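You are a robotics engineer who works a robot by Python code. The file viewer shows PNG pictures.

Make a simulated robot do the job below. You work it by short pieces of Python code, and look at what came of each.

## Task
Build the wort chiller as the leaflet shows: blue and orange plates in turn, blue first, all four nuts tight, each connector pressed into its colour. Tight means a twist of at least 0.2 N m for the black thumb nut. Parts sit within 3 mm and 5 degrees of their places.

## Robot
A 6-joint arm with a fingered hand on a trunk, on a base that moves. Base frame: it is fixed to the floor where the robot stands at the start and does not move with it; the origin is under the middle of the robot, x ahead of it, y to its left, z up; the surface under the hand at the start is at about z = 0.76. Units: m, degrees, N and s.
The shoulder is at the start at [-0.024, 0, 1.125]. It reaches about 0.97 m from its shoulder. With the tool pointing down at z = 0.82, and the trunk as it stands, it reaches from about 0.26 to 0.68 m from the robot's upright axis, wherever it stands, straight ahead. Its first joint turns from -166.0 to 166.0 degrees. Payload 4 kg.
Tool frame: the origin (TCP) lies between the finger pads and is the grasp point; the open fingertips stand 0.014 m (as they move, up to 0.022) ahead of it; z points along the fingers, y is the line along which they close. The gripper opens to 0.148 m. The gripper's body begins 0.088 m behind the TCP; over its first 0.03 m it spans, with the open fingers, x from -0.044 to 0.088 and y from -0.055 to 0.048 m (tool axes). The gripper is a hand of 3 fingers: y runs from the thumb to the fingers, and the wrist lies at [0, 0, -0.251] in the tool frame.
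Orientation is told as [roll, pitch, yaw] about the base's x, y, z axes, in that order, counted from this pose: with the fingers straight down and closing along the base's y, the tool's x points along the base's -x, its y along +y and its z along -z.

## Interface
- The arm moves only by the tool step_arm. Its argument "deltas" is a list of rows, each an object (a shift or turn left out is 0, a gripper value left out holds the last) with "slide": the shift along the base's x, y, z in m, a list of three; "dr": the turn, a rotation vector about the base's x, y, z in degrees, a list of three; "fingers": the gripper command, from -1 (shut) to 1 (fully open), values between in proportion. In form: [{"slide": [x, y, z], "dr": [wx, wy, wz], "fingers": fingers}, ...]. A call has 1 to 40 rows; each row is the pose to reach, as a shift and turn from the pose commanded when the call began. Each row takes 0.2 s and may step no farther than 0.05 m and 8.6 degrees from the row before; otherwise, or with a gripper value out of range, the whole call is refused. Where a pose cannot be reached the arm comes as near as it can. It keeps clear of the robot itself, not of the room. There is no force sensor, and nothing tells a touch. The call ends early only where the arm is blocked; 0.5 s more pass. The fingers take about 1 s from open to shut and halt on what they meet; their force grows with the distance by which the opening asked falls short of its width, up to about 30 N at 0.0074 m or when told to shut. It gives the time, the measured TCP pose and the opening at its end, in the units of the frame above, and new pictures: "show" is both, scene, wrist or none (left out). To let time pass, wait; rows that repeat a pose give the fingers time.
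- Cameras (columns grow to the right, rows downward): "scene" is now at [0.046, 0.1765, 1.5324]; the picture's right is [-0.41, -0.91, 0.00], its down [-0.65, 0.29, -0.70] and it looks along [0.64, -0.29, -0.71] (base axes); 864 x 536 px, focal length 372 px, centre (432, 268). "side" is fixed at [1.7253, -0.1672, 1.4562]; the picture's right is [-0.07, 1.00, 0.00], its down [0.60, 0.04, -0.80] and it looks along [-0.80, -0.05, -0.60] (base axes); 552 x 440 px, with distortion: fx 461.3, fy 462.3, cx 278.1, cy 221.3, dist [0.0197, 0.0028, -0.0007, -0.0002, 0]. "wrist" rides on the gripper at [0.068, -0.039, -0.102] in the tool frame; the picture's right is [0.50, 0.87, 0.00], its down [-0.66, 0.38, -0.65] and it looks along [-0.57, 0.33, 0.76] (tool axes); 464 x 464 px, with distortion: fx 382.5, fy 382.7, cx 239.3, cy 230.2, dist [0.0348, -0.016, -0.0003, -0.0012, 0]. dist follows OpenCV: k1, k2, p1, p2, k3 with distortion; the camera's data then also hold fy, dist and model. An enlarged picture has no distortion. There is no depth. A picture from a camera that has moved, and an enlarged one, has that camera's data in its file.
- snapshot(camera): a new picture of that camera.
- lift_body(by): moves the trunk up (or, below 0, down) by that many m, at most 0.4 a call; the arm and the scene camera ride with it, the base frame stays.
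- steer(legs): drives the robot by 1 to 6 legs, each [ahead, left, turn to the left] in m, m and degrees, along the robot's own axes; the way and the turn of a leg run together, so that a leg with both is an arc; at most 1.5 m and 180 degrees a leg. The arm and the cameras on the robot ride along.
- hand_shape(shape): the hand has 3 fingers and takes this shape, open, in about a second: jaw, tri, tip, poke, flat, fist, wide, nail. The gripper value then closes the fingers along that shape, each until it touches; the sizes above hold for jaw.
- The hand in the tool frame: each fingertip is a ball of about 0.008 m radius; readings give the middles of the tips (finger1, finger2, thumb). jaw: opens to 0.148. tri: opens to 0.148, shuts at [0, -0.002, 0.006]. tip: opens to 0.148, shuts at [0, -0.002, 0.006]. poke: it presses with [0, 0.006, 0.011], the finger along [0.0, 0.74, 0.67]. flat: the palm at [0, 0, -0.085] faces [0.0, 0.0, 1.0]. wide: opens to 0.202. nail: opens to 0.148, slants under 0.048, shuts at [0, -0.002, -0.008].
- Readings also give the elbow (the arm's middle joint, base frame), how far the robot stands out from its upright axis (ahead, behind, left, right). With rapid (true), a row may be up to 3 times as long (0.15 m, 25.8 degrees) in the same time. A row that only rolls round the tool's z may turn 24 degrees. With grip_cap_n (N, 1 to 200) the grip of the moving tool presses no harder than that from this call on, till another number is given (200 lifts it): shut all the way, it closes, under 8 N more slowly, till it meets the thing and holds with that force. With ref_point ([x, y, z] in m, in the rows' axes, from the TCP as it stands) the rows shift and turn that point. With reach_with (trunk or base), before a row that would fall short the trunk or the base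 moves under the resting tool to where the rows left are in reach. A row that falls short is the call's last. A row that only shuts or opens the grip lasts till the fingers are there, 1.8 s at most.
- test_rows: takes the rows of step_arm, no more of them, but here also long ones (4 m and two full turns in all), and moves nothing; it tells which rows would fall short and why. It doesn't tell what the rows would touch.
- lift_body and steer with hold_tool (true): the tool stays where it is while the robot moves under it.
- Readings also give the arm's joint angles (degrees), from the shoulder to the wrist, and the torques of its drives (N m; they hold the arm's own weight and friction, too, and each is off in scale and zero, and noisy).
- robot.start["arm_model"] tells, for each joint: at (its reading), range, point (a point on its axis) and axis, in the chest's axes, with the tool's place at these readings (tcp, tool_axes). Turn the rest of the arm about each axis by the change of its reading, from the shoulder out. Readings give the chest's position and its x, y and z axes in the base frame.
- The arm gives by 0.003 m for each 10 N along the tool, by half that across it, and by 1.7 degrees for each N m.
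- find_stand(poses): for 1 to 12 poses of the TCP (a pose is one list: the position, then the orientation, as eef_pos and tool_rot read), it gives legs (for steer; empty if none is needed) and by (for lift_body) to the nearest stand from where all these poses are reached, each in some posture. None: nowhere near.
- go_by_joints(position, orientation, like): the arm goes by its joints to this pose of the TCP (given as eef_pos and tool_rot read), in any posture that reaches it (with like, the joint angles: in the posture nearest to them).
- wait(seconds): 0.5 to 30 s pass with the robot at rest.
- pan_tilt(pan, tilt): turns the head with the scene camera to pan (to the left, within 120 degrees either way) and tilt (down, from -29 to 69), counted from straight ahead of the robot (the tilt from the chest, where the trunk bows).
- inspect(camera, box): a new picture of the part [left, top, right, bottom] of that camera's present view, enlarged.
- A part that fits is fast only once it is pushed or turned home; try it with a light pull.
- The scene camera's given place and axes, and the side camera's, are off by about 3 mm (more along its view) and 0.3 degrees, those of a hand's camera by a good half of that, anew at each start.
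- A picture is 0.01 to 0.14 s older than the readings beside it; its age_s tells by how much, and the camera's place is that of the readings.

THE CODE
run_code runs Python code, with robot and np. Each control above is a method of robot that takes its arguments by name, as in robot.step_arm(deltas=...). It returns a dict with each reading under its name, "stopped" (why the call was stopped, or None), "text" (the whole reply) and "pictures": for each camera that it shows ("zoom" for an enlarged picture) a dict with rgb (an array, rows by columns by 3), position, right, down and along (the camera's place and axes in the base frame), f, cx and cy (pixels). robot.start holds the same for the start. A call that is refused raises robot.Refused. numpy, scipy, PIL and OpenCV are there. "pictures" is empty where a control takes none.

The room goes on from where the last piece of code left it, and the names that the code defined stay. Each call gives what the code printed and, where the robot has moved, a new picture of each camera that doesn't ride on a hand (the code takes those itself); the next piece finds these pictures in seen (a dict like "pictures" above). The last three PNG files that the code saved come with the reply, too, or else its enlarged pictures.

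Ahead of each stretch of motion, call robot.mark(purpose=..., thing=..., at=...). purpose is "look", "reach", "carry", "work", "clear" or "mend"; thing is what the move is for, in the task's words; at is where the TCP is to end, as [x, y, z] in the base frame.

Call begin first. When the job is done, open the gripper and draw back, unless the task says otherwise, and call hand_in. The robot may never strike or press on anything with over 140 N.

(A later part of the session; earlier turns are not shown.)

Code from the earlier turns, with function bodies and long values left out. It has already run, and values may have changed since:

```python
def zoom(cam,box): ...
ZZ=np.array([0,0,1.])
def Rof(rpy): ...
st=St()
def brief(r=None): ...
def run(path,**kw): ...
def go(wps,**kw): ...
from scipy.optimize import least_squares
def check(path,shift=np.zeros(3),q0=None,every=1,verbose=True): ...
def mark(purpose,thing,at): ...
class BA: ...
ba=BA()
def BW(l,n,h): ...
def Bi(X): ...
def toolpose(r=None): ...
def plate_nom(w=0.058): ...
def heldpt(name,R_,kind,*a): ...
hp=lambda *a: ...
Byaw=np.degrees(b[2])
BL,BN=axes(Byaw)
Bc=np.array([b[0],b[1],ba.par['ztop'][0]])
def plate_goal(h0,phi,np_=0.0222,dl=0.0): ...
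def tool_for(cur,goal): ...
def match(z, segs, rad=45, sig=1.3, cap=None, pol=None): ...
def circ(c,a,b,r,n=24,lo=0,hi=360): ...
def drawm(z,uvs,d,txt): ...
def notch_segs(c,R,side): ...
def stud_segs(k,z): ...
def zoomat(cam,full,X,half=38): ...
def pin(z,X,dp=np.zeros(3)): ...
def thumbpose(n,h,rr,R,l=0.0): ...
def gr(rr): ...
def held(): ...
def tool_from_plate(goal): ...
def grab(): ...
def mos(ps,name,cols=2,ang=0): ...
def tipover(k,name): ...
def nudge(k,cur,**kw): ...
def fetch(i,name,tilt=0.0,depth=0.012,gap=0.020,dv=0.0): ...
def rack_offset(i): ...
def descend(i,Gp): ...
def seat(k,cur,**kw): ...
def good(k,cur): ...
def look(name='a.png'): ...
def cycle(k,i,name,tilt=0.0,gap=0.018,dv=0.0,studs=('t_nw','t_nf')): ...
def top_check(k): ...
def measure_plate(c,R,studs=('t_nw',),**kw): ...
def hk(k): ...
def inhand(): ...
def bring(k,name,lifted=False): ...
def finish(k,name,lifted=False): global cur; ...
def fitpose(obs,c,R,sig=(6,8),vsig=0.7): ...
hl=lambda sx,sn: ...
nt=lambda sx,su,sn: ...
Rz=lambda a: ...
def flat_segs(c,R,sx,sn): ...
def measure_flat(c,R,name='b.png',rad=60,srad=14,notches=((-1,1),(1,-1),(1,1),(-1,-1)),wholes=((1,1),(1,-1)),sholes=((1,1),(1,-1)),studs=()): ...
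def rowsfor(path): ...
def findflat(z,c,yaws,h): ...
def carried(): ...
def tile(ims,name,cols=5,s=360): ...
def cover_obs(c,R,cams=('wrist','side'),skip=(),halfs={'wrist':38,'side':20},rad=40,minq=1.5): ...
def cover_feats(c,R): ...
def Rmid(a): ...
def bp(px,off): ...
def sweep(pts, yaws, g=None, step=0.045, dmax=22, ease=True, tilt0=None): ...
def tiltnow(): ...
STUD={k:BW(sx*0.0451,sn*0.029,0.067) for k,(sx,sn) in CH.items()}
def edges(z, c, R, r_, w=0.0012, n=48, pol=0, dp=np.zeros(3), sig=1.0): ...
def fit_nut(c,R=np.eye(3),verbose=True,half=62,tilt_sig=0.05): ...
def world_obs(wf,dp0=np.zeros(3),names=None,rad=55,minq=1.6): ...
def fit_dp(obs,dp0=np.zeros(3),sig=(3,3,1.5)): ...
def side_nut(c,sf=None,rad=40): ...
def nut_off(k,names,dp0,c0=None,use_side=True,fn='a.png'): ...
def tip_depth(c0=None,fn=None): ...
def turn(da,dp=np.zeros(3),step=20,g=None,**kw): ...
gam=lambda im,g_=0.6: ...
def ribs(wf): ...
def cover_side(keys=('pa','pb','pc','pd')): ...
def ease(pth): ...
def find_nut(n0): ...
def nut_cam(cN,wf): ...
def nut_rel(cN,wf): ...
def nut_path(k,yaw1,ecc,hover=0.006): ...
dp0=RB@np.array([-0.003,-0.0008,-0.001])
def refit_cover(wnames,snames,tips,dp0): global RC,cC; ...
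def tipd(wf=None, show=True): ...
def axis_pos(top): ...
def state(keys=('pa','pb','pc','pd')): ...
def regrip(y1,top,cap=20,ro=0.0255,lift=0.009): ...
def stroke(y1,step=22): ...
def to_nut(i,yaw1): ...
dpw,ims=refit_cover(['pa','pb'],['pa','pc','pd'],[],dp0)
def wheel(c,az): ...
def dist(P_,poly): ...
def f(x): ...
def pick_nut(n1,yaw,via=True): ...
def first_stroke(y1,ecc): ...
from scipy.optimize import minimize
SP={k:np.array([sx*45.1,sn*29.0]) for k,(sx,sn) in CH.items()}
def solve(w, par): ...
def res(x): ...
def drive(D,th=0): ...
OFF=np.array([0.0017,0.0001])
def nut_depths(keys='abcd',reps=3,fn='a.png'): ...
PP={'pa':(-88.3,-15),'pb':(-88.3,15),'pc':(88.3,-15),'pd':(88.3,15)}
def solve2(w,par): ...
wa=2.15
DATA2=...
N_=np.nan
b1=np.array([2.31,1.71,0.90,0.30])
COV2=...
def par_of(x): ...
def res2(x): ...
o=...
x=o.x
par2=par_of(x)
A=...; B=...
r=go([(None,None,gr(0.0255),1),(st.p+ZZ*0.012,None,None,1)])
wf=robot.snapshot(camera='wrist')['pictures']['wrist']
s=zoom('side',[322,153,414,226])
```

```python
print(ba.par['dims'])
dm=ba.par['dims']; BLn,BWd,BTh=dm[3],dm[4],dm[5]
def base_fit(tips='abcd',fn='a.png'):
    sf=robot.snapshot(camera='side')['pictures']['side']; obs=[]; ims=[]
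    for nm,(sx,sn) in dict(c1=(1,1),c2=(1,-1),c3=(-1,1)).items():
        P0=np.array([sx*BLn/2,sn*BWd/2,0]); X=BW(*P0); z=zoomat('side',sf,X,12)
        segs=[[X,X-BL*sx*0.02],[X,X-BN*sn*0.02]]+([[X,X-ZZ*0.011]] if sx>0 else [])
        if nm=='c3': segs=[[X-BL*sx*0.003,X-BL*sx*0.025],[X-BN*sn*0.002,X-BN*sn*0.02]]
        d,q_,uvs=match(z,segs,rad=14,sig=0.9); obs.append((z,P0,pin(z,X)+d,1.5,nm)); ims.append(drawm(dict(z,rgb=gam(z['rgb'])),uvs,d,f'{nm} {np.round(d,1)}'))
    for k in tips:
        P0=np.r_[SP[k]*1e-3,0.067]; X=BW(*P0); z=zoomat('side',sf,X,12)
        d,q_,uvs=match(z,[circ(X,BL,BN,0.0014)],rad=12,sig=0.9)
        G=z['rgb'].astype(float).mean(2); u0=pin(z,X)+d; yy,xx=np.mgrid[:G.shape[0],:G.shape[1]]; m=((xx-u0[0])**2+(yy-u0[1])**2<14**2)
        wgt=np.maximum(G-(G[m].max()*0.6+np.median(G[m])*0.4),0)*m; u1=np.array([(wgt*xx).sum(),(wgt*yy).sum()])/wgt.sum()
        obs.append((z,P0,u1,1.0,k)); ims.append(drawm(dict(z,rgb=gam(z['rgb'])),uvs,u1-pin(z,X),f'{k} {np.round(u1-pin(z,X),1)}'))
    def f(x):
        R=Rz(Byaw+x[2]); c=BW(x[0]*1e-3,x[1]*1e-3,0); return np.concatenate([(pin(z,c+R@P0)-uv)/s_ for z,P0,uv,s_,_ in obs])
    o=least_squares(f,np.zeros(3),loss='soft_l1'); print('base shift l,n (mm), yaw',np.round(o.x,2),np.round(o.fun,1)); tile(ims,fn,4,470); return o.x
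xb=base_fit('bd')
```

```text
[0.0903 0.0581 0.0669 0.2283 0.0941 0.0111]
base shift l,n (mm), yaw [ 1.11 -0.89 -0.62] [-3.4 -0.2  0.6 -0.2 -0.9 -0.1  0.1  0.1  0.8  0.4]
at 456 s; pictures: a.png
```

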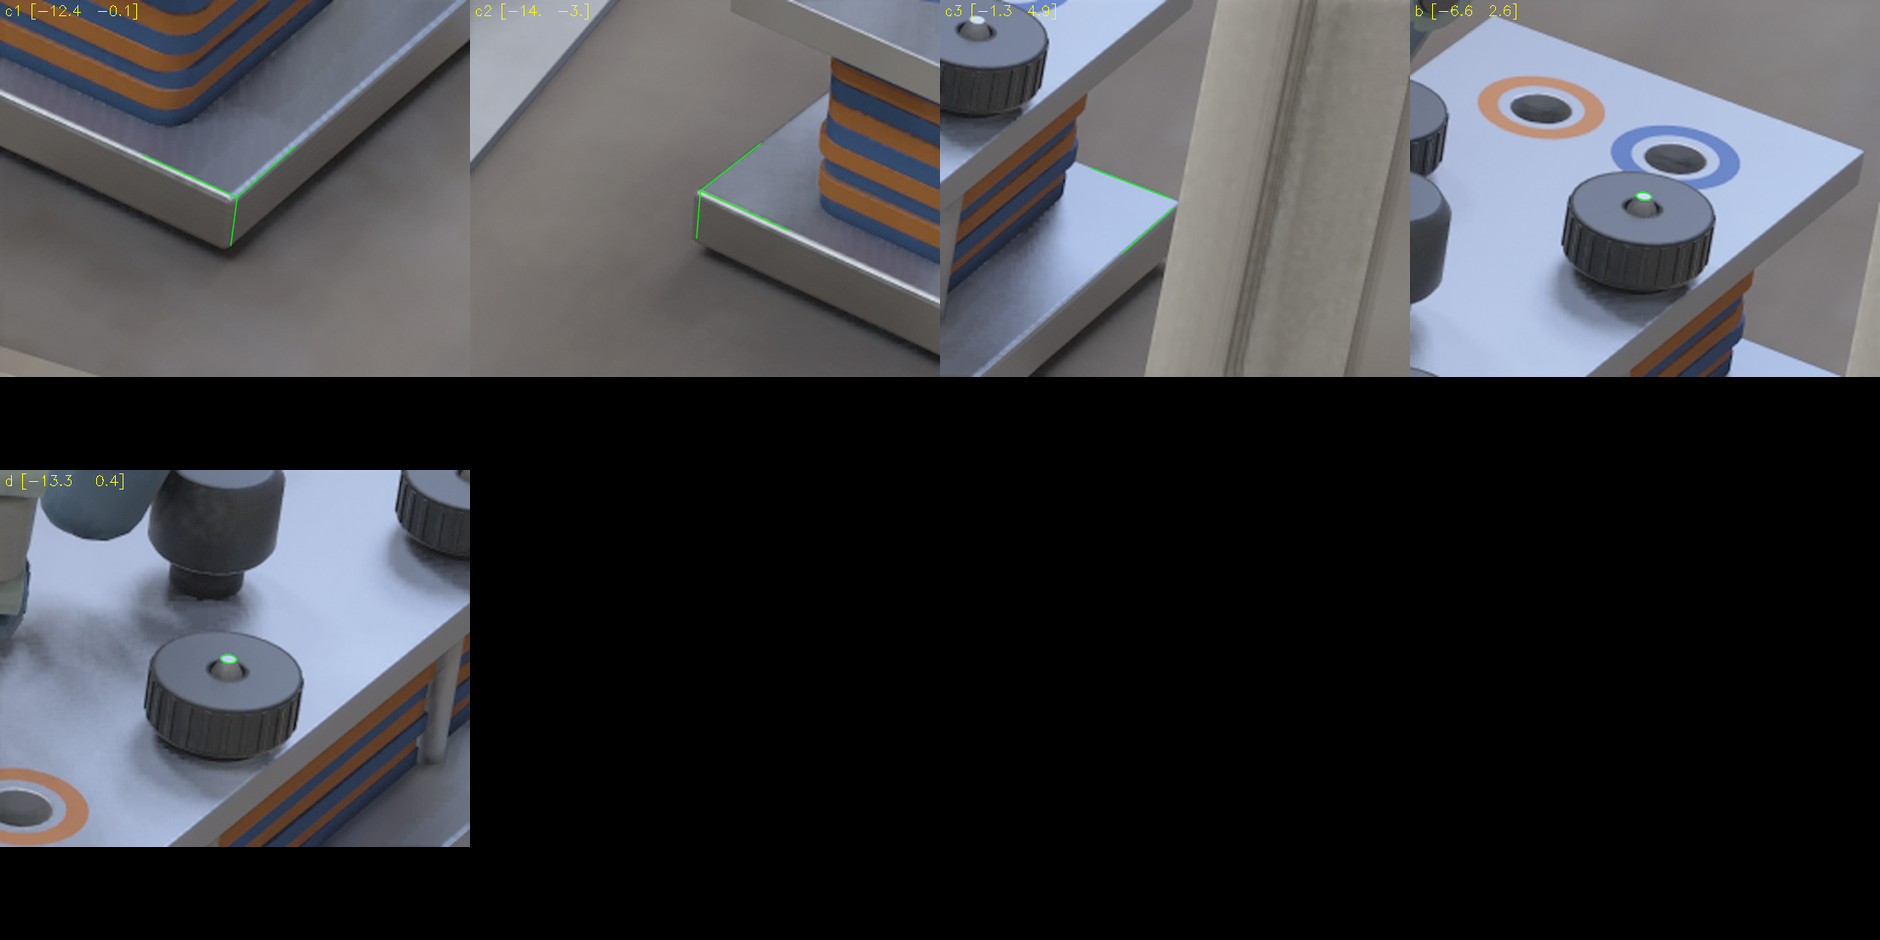

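```python
import inspect as _i
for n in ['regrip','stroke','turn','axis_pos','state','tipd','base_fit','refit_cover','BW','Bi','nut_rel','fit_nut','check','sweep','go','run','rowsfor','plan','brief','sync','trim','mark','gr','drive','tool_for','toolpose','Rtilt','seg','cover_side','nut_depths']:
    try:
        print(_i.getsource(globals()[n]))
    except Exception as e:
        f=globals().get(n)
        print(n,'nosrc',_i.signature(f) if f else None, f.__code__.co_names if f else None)
print(Bc,Byaw,BL,BN,STUD,OFF,xb)
print(st.__dict__ if hasattr(st,'__dict__') else st)
```

```text
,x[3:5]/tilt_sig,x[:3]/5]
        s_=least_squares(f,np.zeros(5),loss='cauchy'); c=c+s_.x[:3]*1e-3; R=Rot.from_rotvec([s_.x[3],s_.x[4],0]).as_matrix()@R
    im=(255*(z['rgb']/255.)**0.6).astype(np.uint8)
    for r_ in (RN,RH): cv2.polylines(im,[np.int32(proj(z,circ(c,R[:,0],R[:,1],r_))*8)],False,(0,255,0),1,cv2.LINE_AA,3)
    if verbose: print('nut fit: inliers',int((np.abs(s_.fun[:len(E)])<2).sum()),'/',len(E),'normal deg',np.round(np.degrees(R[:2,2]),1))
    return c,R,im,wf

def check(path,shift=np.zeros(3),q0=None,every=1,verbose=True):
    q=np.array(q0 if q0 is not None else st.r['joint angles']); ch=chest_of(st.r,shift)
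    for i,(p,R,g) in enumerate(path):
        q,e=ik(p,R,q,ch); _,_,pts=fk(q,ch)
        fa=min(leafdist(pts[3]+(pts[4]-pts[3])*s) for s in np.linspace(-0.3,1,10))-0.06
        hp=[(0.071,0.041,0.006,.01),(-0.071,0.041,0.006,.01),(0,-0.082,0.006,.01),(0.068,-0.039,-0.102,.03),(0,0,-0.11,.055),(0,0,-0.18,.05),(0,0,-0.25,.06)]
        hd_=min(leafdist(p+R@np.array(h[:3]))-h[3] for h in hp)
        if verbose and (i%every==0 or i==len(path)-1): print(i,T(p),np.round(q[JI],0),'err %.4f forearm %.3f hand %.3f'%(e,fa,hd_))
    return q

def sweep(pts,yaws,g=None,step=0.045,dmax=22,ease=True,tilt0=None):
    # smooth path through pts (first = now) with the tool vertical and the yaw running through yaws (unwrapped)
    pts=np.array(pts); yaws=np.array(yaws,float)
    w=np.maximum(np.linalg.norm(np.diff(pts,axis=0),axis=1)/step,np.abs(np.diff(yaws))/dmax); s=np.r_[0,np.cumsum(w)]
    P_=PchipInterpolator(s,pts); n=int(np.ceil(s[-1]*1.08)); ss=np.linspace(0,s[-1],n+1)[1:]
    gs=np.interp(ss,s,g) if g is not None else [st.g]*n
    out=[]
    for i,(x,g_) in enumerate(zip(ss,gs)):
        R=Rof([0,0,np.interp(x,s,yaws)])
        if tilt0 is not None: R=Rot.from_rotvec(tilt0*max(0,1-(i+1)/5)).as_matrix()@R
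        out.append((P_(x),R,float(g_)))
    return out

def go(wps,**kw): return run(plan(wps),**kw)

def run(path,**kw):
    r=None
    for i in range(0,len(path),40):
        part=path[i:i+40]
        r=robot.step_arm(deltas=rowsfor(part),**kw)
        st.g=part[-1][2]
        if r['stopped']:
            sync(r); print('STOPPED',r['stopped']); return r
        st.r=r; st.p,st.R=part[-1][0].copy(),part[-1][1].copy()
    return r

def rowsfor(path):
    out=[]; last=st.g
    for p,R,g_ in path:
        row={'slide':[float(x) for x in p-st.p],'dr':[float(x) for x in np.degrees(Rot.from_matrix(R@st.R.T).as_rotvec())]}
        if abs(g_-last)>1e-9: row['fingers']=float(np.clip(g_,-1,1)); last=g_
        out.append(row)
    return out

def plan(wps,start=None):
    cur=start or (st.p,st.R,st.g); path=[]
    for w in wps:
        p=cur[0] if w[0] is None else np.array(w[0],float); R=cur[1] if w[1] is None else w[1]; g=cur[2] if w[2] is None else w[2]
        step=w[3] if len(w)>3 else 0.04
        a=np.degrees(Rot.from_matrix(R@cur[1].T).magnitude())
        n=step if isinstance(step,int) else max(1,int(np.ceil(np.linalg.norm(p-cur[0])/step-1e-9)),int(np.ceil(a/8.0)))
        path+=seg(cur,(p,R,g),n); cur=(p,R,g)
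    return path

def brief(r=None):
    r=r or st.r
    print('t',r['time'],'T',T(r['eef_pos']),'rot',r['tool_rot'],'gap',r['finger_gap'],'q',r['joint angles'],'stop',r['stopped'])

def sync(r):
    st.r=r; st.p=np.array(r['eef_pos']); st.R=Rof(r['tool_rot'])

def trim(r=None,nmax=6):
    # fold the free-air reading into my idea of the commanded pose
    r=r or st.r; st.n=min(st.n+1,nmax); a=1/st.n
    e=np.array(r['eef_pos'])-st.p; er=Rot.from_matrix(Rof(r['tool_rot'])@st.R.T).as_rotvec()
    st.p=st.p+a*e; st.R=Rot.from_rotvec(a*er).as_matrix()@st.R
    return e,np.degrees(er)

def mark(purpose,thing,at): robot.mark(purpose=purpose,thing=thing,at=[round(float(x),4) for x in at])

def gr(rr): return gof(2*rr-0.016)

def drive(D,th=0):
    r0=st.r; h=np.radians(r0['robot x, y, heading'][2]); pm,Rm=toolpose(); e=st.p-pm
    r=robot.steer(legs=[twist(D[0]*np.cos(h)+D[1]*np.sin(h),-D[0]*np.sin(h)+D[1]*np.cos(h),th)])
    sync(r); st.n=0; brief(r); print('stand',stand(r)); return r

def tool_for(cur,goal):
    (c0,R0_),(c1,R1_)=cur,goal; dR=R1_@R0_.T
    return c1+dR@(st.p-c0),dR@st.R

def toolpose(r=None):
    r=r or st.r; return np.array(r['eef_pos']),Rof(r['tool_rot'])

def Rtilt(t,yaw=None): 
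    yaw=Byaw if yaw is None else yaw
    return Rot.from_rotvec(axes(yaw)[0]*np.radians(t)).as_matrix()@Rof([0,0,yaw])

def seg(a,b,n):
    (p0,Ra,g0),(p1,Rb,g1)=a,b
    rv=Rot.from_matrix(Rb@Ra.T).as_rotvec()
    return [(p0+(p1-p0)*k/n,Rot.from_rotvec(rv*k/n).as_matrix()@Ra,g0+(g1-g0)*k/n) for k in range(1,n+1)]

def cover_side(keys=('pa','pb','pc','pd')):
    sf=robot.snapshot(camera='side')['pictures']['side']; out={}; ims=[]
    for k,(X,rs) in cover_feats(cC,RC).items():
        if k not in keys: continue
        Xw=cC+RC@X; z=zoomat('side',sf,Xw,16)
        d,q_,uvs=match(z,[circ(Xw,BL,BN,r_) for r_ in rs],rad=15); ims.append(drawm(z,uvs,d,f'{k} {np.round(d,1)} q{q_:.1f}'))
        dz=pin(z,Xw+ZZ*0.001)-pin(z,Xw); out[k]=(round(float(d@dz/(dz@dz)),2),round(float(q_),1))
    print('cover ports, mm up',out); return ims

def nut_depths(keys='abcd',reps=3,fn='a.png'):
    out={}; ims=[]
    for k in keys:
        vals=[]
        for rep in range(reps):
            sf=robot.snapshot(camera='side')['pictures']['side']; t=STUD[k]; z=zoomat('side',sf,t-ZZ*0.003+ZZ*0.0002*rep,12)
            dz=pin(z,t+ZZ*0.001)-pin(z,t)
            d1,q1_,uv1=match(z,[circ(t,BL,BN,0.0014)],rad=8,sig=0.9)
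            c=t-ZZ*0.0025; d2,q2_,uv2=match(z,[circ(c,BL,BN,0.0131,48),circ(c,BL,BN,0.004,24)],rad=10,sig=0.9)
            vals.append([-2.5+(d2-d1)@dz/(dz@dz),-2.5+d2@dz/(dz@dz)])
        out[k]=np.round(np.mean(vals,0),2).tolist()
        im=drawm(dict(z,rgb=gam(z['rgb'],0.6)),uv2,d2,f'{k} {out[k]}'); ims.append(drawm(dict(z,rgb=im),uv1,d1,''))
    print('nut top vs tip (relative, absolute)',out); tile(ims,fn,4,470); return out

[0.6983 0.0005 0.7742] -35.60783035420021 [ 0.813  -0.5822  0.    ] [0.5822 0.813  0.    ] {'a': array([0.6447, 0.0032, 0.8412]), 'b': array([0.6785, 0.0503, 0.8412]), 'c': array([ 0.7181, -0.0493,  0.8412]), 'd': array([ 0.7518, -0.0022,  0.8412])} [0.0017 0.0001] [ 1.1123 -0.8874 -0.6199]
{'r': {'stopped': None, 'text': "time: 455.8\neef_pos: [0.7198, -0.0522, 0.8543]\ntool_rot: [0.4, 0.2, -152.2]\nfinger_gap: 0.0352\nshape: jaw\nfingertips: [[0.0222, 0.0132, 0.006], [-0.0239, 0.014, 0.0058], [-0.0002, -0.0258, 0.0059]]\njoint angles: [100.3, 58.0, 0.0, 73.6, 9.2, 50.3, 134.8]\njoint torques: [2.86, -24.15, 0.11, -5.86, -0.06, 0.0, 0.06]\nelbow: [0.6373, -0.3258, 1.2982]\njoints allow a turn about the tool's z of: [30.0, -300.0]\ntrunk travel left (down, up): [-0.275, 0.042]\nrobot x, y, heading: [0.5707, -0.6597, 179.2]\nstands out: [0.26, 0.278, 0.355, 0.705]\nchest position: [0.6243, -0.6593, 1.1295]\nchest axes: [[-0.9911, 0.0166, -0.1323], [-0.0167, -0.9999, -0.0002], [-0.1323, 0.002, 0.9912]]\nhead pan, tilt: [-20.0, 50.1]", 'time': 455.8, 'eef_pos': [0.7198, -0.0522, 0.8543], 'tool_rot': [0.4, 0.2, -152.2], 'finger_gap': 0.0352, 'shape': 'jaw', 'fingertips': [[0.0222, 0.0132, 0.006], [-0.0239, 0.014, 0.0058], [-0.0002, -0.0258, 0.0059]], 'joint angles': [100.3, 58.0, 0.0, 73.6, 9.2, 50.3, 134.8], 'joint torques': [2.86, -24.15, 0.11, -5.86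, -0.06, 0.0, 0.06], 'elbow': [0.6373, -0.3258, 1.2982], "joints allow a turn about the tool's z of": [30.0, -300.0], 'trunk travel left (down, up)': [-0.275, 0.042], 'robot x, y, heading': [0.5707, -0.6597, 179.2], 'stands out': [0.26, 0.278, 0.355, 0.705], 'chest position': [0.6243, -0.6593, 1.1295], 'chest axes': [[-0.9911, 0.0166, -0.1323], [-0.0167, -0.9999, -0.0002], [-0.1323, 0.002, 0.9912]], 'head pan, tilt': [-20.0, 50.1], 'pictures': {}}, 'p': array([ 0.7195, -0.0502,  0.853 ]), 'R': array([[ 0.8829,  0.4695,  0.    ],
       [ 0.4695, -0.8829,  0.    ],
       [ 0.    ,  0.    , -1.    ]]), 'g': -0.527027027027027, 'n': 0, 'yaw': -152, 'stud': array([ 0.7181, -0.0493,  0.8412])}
at 456 s; pictures: none, as the robot has not moved
```

```python
Bc_old,Byaw_old,STUD_old=Bc.copy(),Byaw,{k:v.copy() for k,v in STUD.items()}
Bc=BW(xb[0]*1e-3,xb[1]*1e-3,0); Byaw=Byaw+xb[2]; RB=Rz(Byaw); BL,BN=RB[:,0].copy(),RB[:,1].copy()
STUD={k:BW(SP[k][0]*1e-3,SP[k][1]*1e-3,0.067) for k in 'abcd'}; st.stud=STUD['c']
cC=BW(0,0,0.0506); RC=RB.copy()
print({k:np.round(RB.T@(STUD[k]-STUD_old[k])*1e3,2) for k in 'abcd'})
x2=base_fit(fn='a.png')
d,im,im2=state()
wf=robot.snapshot(camera='wrist')['pictures']['wrist']
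tile([gam(wf['rgb']),im,im2],'b.png',3,600)
dp,ims=refit_cover(['pa','pb','pc','pd','knob'],['pa','pb','pc','pd'],[],dp0); tile(ims,'c.png',4,450)
```

```text
{'a': array([ 0.81, -0.39,  0.  ]), 'b': array([ 1.43, -0.39,  0.  ]), 'c': array([ 0.81, -1.36,  0.  ]), 'd': array([ 1.44, -1.36,  0.  ])}
base shift l,n (mm), yaw [ 0.14  0.05 -0.14] [ -1.6  -2.6   3.5  -2.6  -0.5   0.3 -19.   -2.9   0.3   0.9  19.5   2.1  -0.1   0.9]
nut top above tip -1.40 mm
Traceback (most recent call last):
  File "code165", line 10, in <module>
    dp,ims=refit_cover(['pa','pb','pc','pd','knob'],['pa','pb','pc','pd'],[],dp0); tile(ims,'c.png',4,450)
           ~~~~~~~~~~~^^^^^^^^^^^^^^^^^^^^^^^^^^^^^^^^^^^^^^^^^^^^^^^^^^^^^^^^^^^
  File "code123", line 6, in refit_cover
    for k,z,X,uv in ow: obs.append(('b',z,X,uv,2.5,'w'+k) if k[0]=='t' else ('w',z,F_[k][0],uv,2.5,'w'+k))
                                                                                   ~~^^^
KeyError: 'knob'
at 456 s; pictures: a.png, b.png
```

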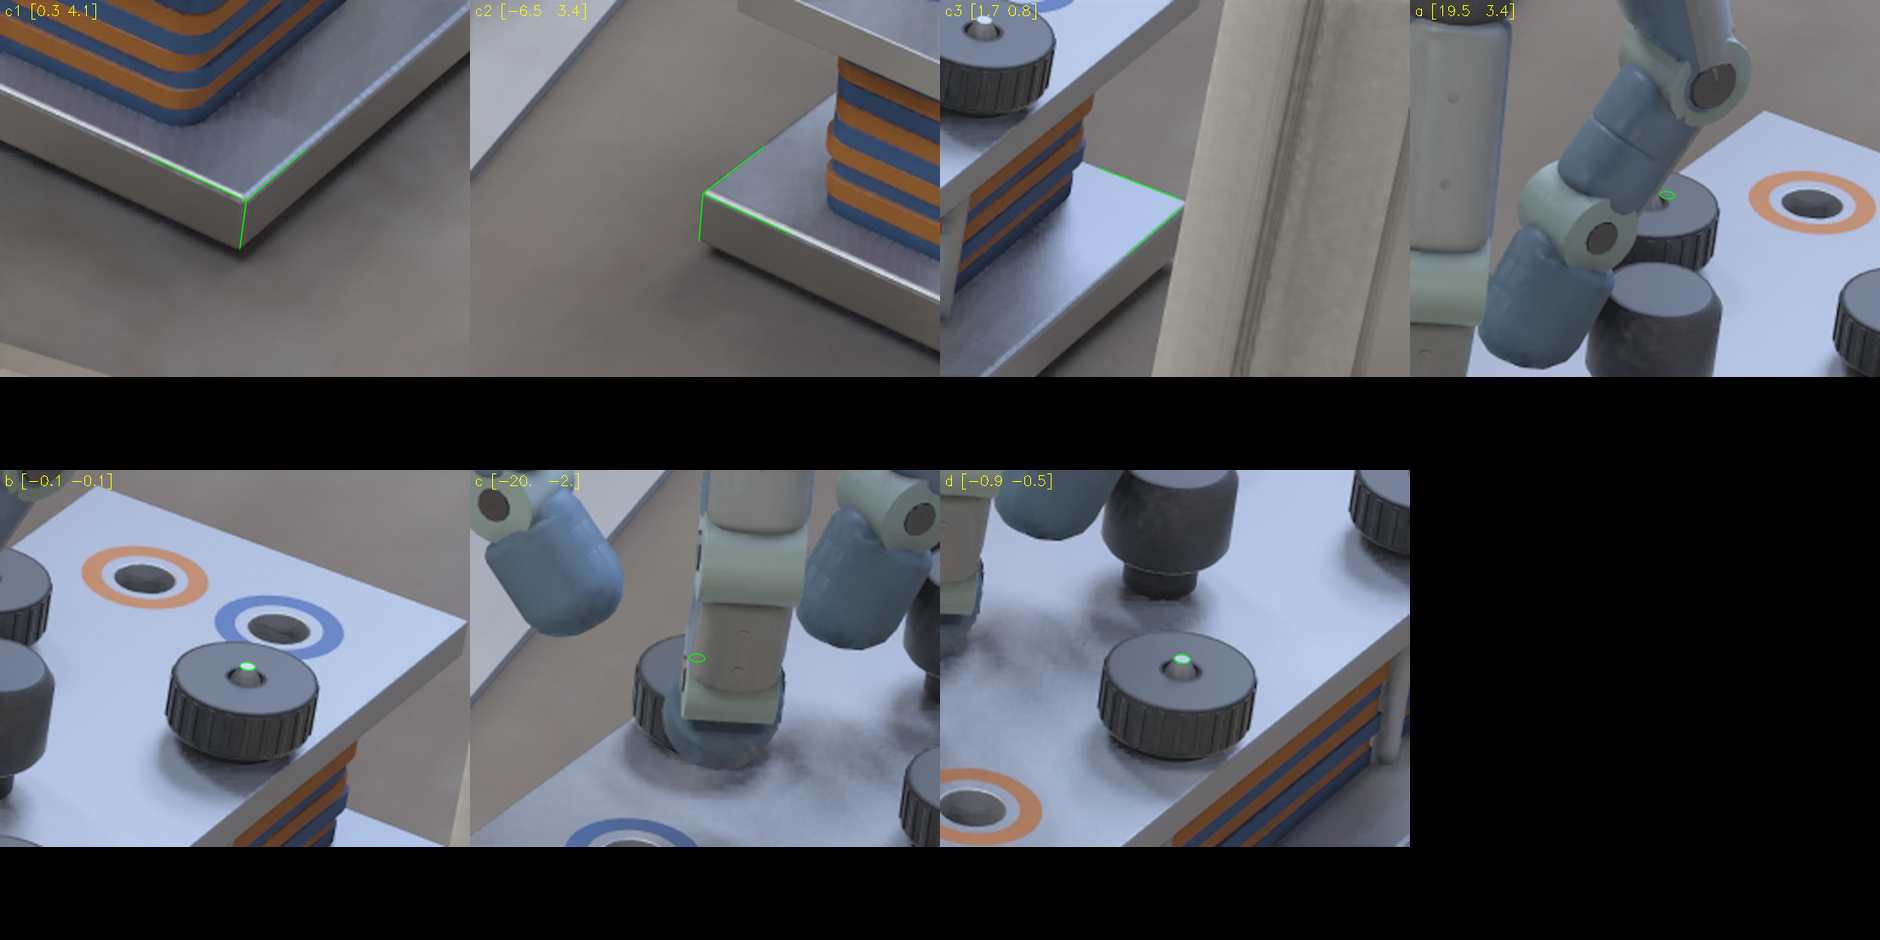

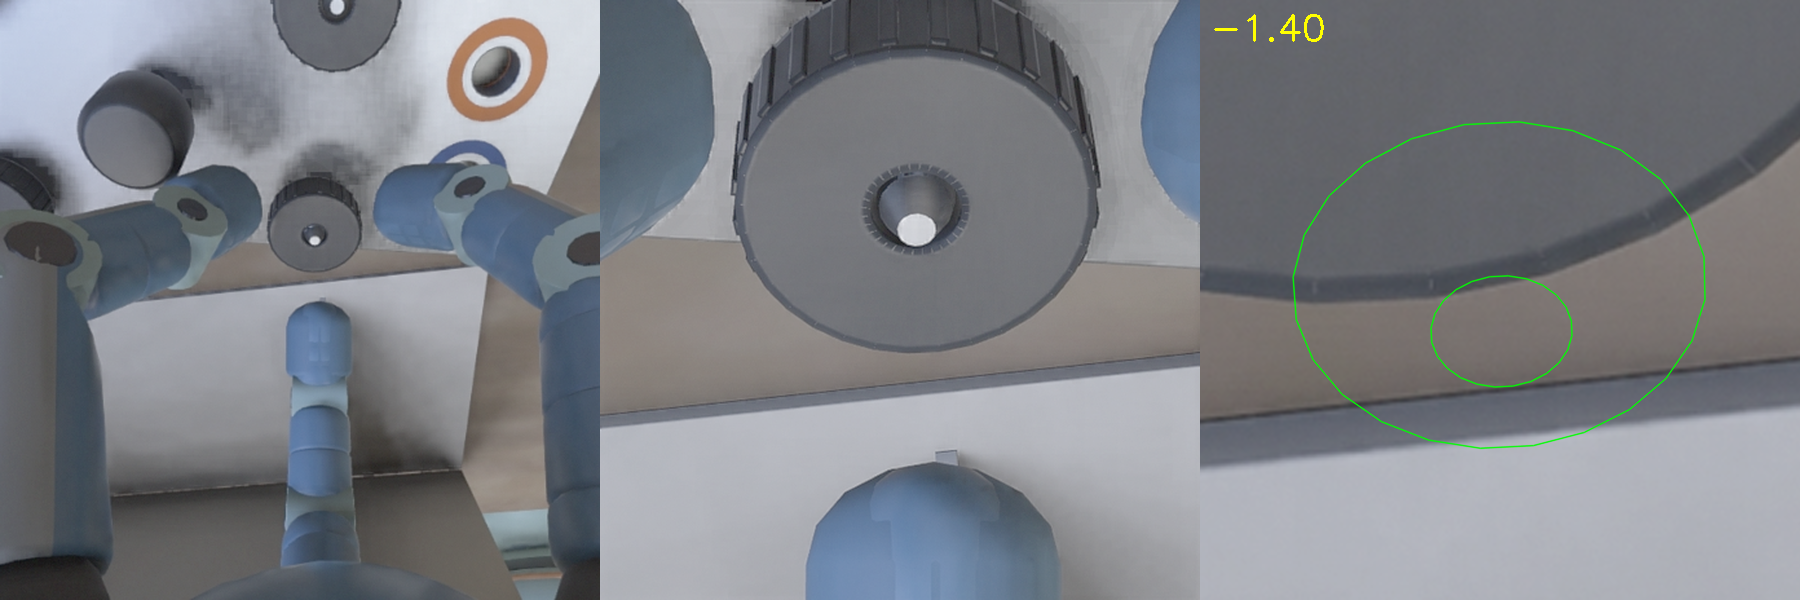

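```python
src=_i.getsource(tipd).replace("def tipd(wf=None,show=True):","def tipd2(c,wf=None,show=True):").replace("c=wq['position']+camR(wq)@AXC","c=np.array(c)").replace("return dep,im","return dep,im,c")
exec(src)
dp,ims=refit_cover(['pc','pd'],['pa','pb','pc','pd'],['tc','td'],dp0)
wf=robot.snapshot(camera='wrist')['pictures']['wrist']
d,im,ctip=tipd2(STUD['c']-dp,wf); ims.append(im)
print('tip c (wrist frame) rel',np.round((Bi(ctip+dp)-Bi(STUD['c']))*1e3,2))
cN,RNn,im,wf=fit_nut(STUD['c']-dp-ZZ*0.0027); ims.append(im)
rel=nut_rel(cN,wf); print('nut rel tool axis',np.round(rel*1e3,2),'world l,n',np.round(RB.T@(toolpose()[1]@rel)*1e3,2),'cmd rel stud',np.round((Bi(st.p)-Bi(STUD['c']))*1e3,2),'read',np.round((Bi(np.array(st.r['eef_pos']))-Bi(STUD['c']))*1e3,2))
tile(ims,'a.png',5,380)
```

```text
cover [ 0.2 -0.8 50.6] [-0.05  0.02 -0.2 ] dp [-1.5 -2.  -0.3] {'wpc': 0.4, 'wpd': 1.0, 'wtc': 0.7, 'wtd': 0.5, 'spa': 0.3, 'spb': 0.3, 'spc': 1.0, 'spd': 0.5}
 sunk at studs {'a': -2.35, 'b': -2.4, 'c': -2.37, 'd': -2.43}
nut top above tip -2.75 mm
tip c (wrist frame) rel [ 0.02 -0.12  0.  ]
nut fit: inliers 63 / 69 normal deg [ 0.3 -0.5]
nut rel tool axis [-1.08  0.77 15.69] world l,n [  0.34  -1.3  -15.69] cmd rel stud [ 0.89  1.48 11.85] read [ 2.27  0.07 13.13]
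at 456 s; pictures: a.png
```

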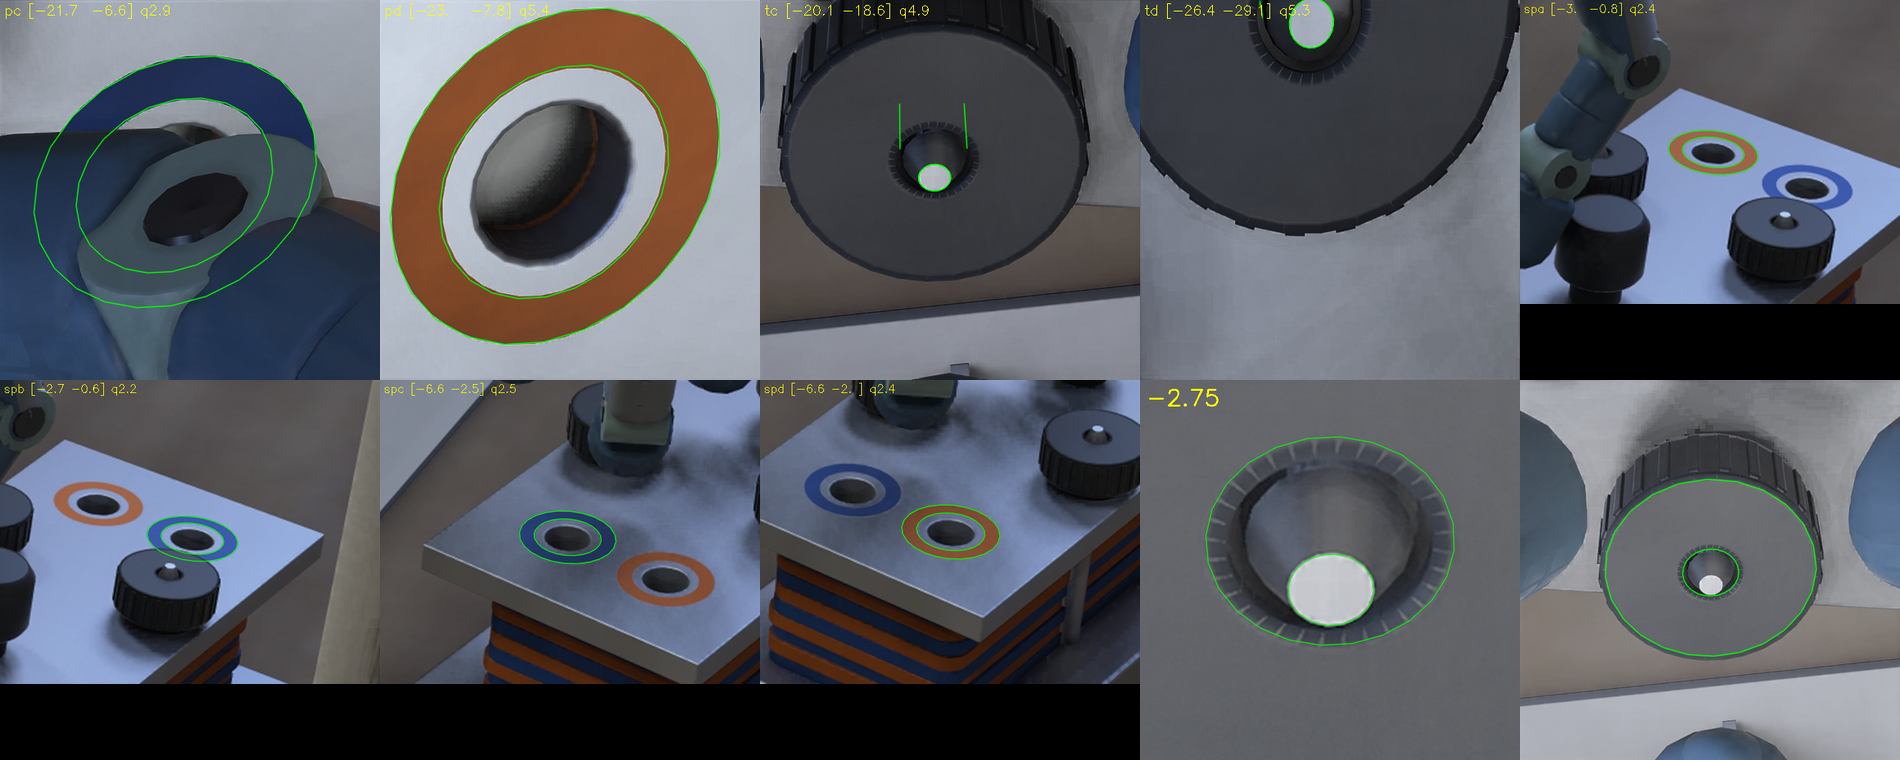

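```python
OFF=np.array([0.0015,0.0001])
def to_nut(k,y1,top,hi=0.033,ro=0.0255):
    s0=st.p.copy(); t=STUD[k]; p1=t+BL*OFF[0]+BN*OFF[1]+ZZ*(top+0.0022); y0=st.yaw; zt=STUD[k][2]+hi
    a=np.r_[s0[:2],zt]; b=np.r_[p1[:2],zt]
    pth=[(np.r_[s0[:2],max(s0[2]+0.012,zt-0.008)],Rof([0,0,y0+4]),gr(ro))]
    n=max(3,int(np.ceil((y1-y0-14)/24.0)))
    for i in range(1,n+1):
        u=i/n; s=u*u*(3-2*u); pth.append((a+(b-a)*s,Rof([0,0,y0+4+(y1-y0-14)*u]),gr(ro)))
    pth+=[(p1+ZZ*0.016,Rof([0,0,y1-3]),gr(ro)),(p1+ZZ*0.005,Rof([0,0,y1]),gr(ro)),(p1,Rof([0,0,y1]),gr(ro))]
    return pth,p1
pth,p1=to_nut('a',150,-0.002)
q=check(pth,every=2)
st_=[(p1,Rof([0,0,y]),0) for y in range(150,-175,-20)]
check(st_,q0=q,every=4)
for k in 'abcd':
    d=cC-STUD[k]; print(k,'knobdir',np.degrees(np.arctan2(d[1],d[0])))
```

```text
0 [0.682  0.2349 0.8662] [100.  57.  74.  10.  51. 130.] err 0.0000 forearm 0.085 hand 0.071
2 [0.6755 0.2363 0.8742] [100.  56.  73.   9.  52.  83.] err 0.0000 forearm 0.091 hand 0.074
4 [0.6593 0.2399 0.8742] [99. 57. 71.  9. 53. 37.] err 0.0000 forearm 0.093 hand 0.077
6 [0.6382 0.2445 0.8742] [97. 59. 68.  9. 55. -9.] err 0.0000 forearm 0.095 hand 0.057
8 [0.6171 0.2491 0.8742] [ 95.  60.  64.   9.  57. -55.] err 0.0000 forearm 0.095 hand 0.045
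10 [0.6009 0.2526 0.8742] [  94.   61.   61.    9.   58. -102.] err 0.0000 forearm 0.095 hand 0.076
12 [0.5944 0.254  0.8742] [  93.   62.   60.    9.   59. -149.] err 0.0000 forearm 0.095 hand 0.091
14 [0.5944 0.254  0.8464] [  93.   64.   59.    9.   57. -159.] err 0.0000 forearm 0.075 hand 0.089
15 [0.5944 0.254  0.8414] [  93.   65.   59.    9.   56. -159.] err 0.0000 forearm 0.072 hand 0.089
0 [0.5944 0.254  0.8414] [  93.   65.   59.    9.   56. -159.] err 0.0000 forearm 0.072 hand 0.089
4 [0.5944 0.254  0.8414] [ 93.  65.  59.   9.  56. -79.] err 0.0000 forearm 0.072 hand 0.076
8 [0.5944 0.254  0.8414] [93. 65. 59.  9. 56.  1.] err 0.0000 forearm 0.072 hand 0.087
12 [0.5944 0.254  0.8414] [93. 65. 59.  9. 56. 81.] err 0.0000 forearm 0.072 hand 0.089
16 [0.5944 0.254  0.8414] [ 93.  65.  59.   9.  56. 161.] err 0.0000 forearm 0.072 hand 0.089
a knobdir -4.347244200656931
b knobdir -69.62192571883581
c knobdir 111.69788145098603
d knobdir 177.36504122303737
at 456 s; pictures: none, as the robot has not moved
```

```python
mark('reach','black thumb nut',p1)
r=run(pth,rapid=True); st.yaw=150; st.stud=STUD['a']; brief(r); print(r['joint torques'],'pos',np.round((Bi(np.array(r['eef_pos']))-Bi(st.stud))*1e3,1))
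d,im,im2=state()
wf=robot.snapshot(camera='wrist')['pictures']['wrist']
cN,RNn,im3,wf=fit_nut(STUD['a']-dp0-ZZ*0.002)
rel=nut_rel(cN,wf); print('nut rel tool axis',np.round(rel*1e3,2),'world l,n',np.round(RB.T@(toolpose()[1]@rel)*1e3,2))
tile([gam(wf['rgb']),im,im2,im3],'a.png',4,480)
```

```text
t 459.6 T [0.5949 0.2524 0.8418] rot [0.1, 0.3, 150.0] gap 0.0347 q [93.2, 64.7, 0.0, 59.5, 8.9, 56.7, -159.2] stop None
[3.29, -27.18, 0.33, -5.64, 0.1, -0.13, 0.06] pos [ 2.3 -1.4  0.6]
nut top above tip -2.35 mm
nut fit: inliers 60 / 68 normal deg [-0.4 -0.5]
nut rel tool axis [-0.69 -0.32  2.51] world l,n [-0.71  0.24 -2.52]
at 460 s; pictures: scene, side, a.png
```

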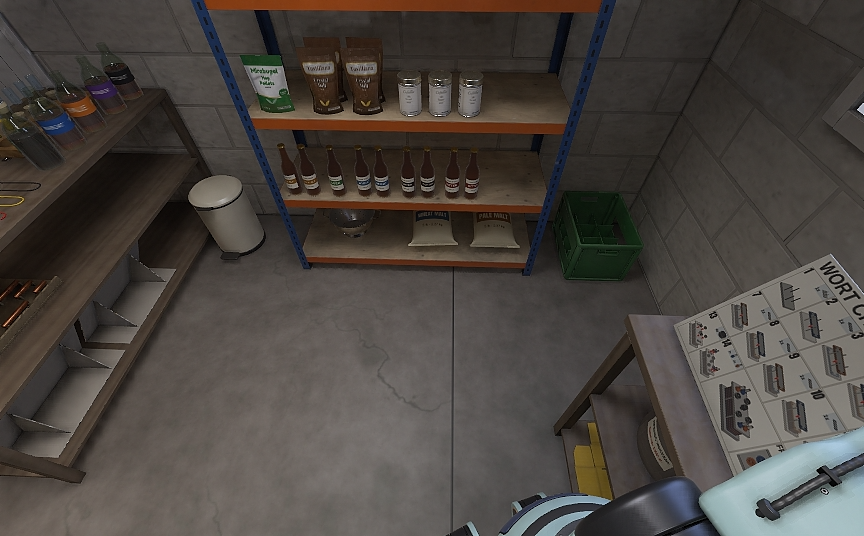

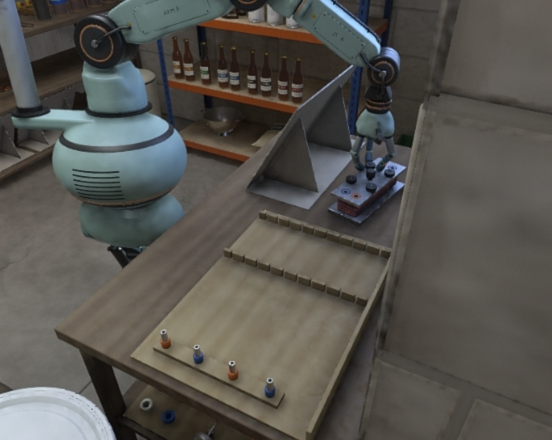

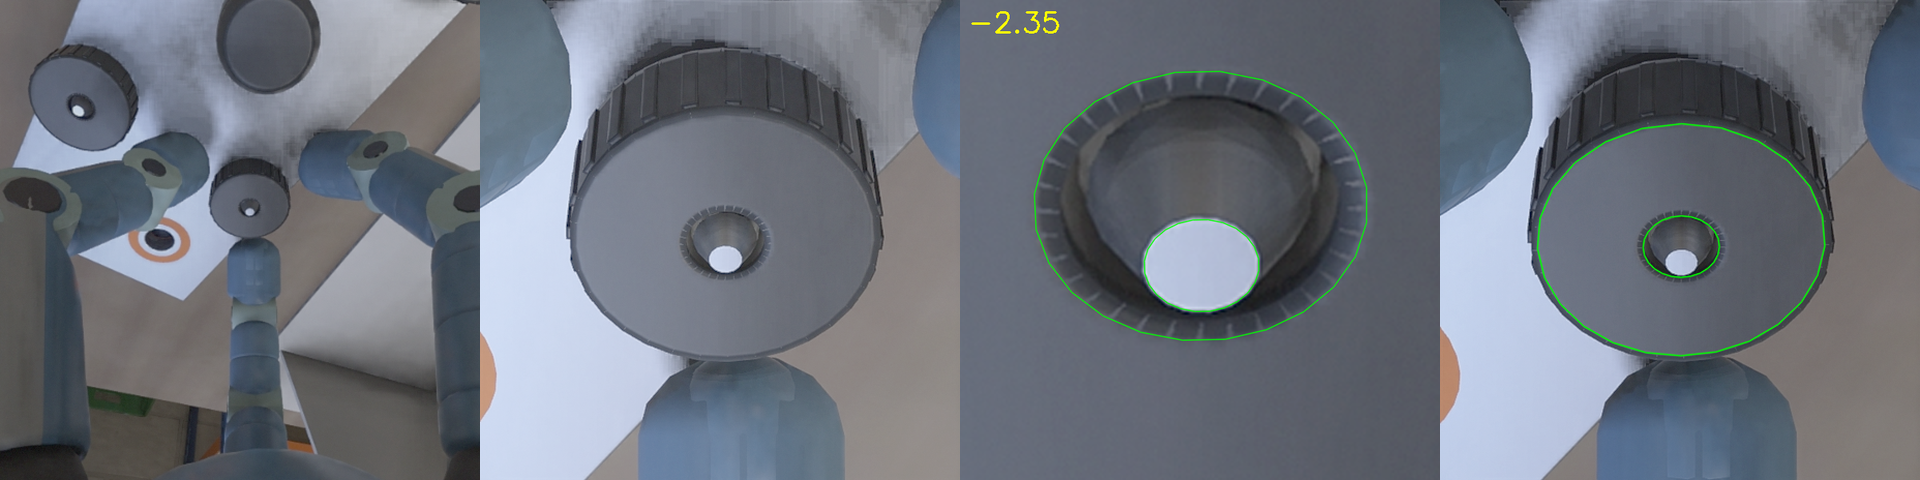

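```python
p1=st.p+BL*(-0.0005)+BN*0.0002
mark('work','black thumb nut',p1)
r=run([(p1,st.R,-1)],grip_cap_n=25); print('shut',r['finger_gap'],r['fingertips'],r['joint torques'])
d0,im0,_=state()
r=stroke(-10)
d,im,im2=state(); tile([im0,im,im2],'a.png',3,600)
```

```text
shut 0.0204 [[0.0139, 0.0096, 0.0048], [-0.0138, 0.0088, 0.0053], [-0.0007, -0.0174, 0.0067]] [2.92, -28.07, 0.29, -6.89, 0.02, 0.01, -0.02]
nut top above tip -2.35 mm
yaw cmd -10.0 read -10.0 q6 0.9 tq [12.97, -32.09, 0.14, -8.89, -2.89, -1.04, 0.0] gap 0.0164 pos [-3.5 -6.3 -1.9]
   [[0.0094, -0.0056, 0.0015], [0.0086, 0.0117, -0.0039], [-0.0004, -0.0132, 0.0042]]
nut top above tip 2.95 mm
at 463 s; pictures: scene, side, a.png
```

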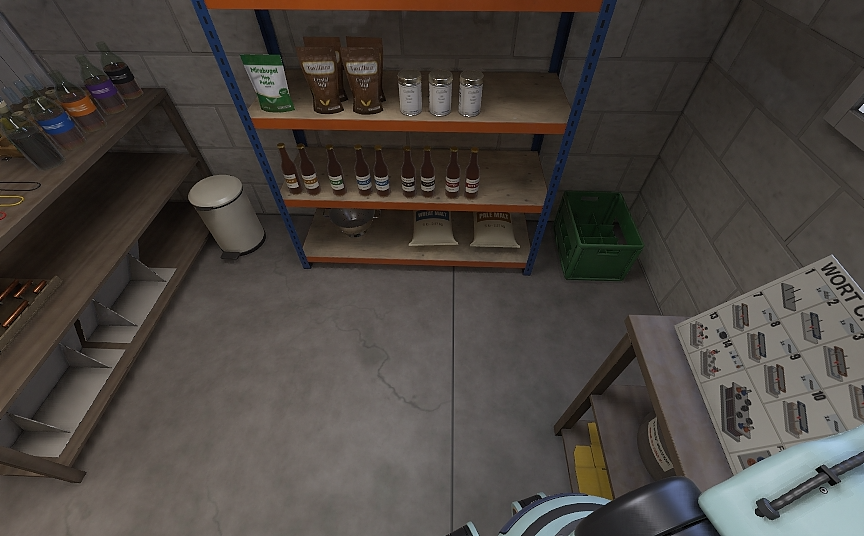

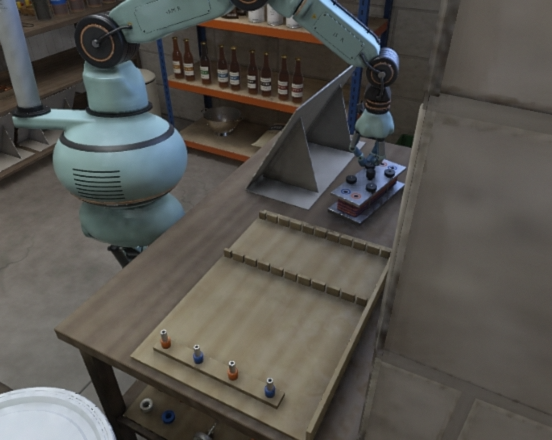

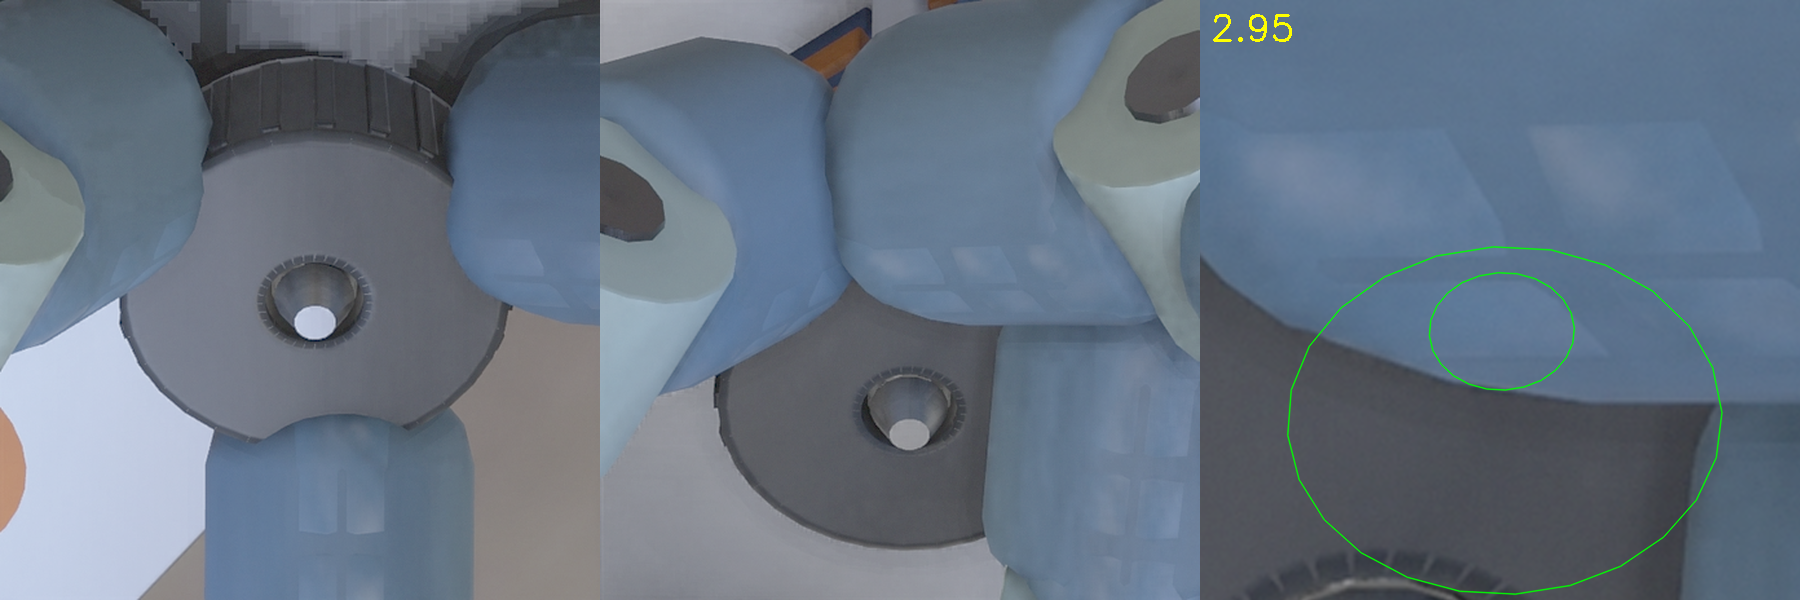

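```python
look('a.png')
x2=base_fit('bcd',fn='b.png')
wf=robot.snapshot(camera='wrist')['pictures']['wrist']
d,im,ctip=tipd2(STUD['a']-dp0,wf)
z=zoomat('wrist',wf,STUD['a']-dp0,80)
tile([im,gam(z['rgb'])],'c.png',2,700)
print(st.r['text'])
```

```text
base shift l,n (mm), yaw [ 0.09 -0.   -0.09] [-1.1 -2.8  3.8 -2.5 -0.9 -0.1 -0.2  0.3  0.1  0.6  0.4  1.4]
nut top above tip -2.35 mm
time: 463.5
eef_pos: [0.6386, -0.0006, 0.8393]
tool_rot: [-0.1, 0.2, -10.0]
finger_gap: 0.0164
shape: jaw
fingertips: [[0.0094, -0.0056, 0.0015], [0.0086, 0.0117, -0.0039], [-0.0004, -0.0132, 0.0042]]
joint angles: [92.9, 64.7, 0.0, 60.1, 9.5, 56.0, 0.9]
joint torques: [12.97, -32.09, 0.14, -8.89, -2.89, -1.04, 0.0]
elbow: [0.5983, -0.3082, 1.2527]
joints allow a turn about the tool's z of: [170.0, -170.0]
trunk travel left (down, up): [-0.275, 0.042]
robot x, y, heading: [0.5705, -0.6597, 179.3]
stands out: [0.26, 0.277, 0.353, 0.71]
chest position: [0.6222, -0.6586, 1.1298]
chest axes: [[-0.9909, 0.0158, -0.1335], [-0.016, -0.9999, 0.0005], [-0.1335, 0.0026, 0.991]]
head pan, tilt: [-20.0, 50.1]
at 463 s; pictures: a.png, b.png, c.png
```

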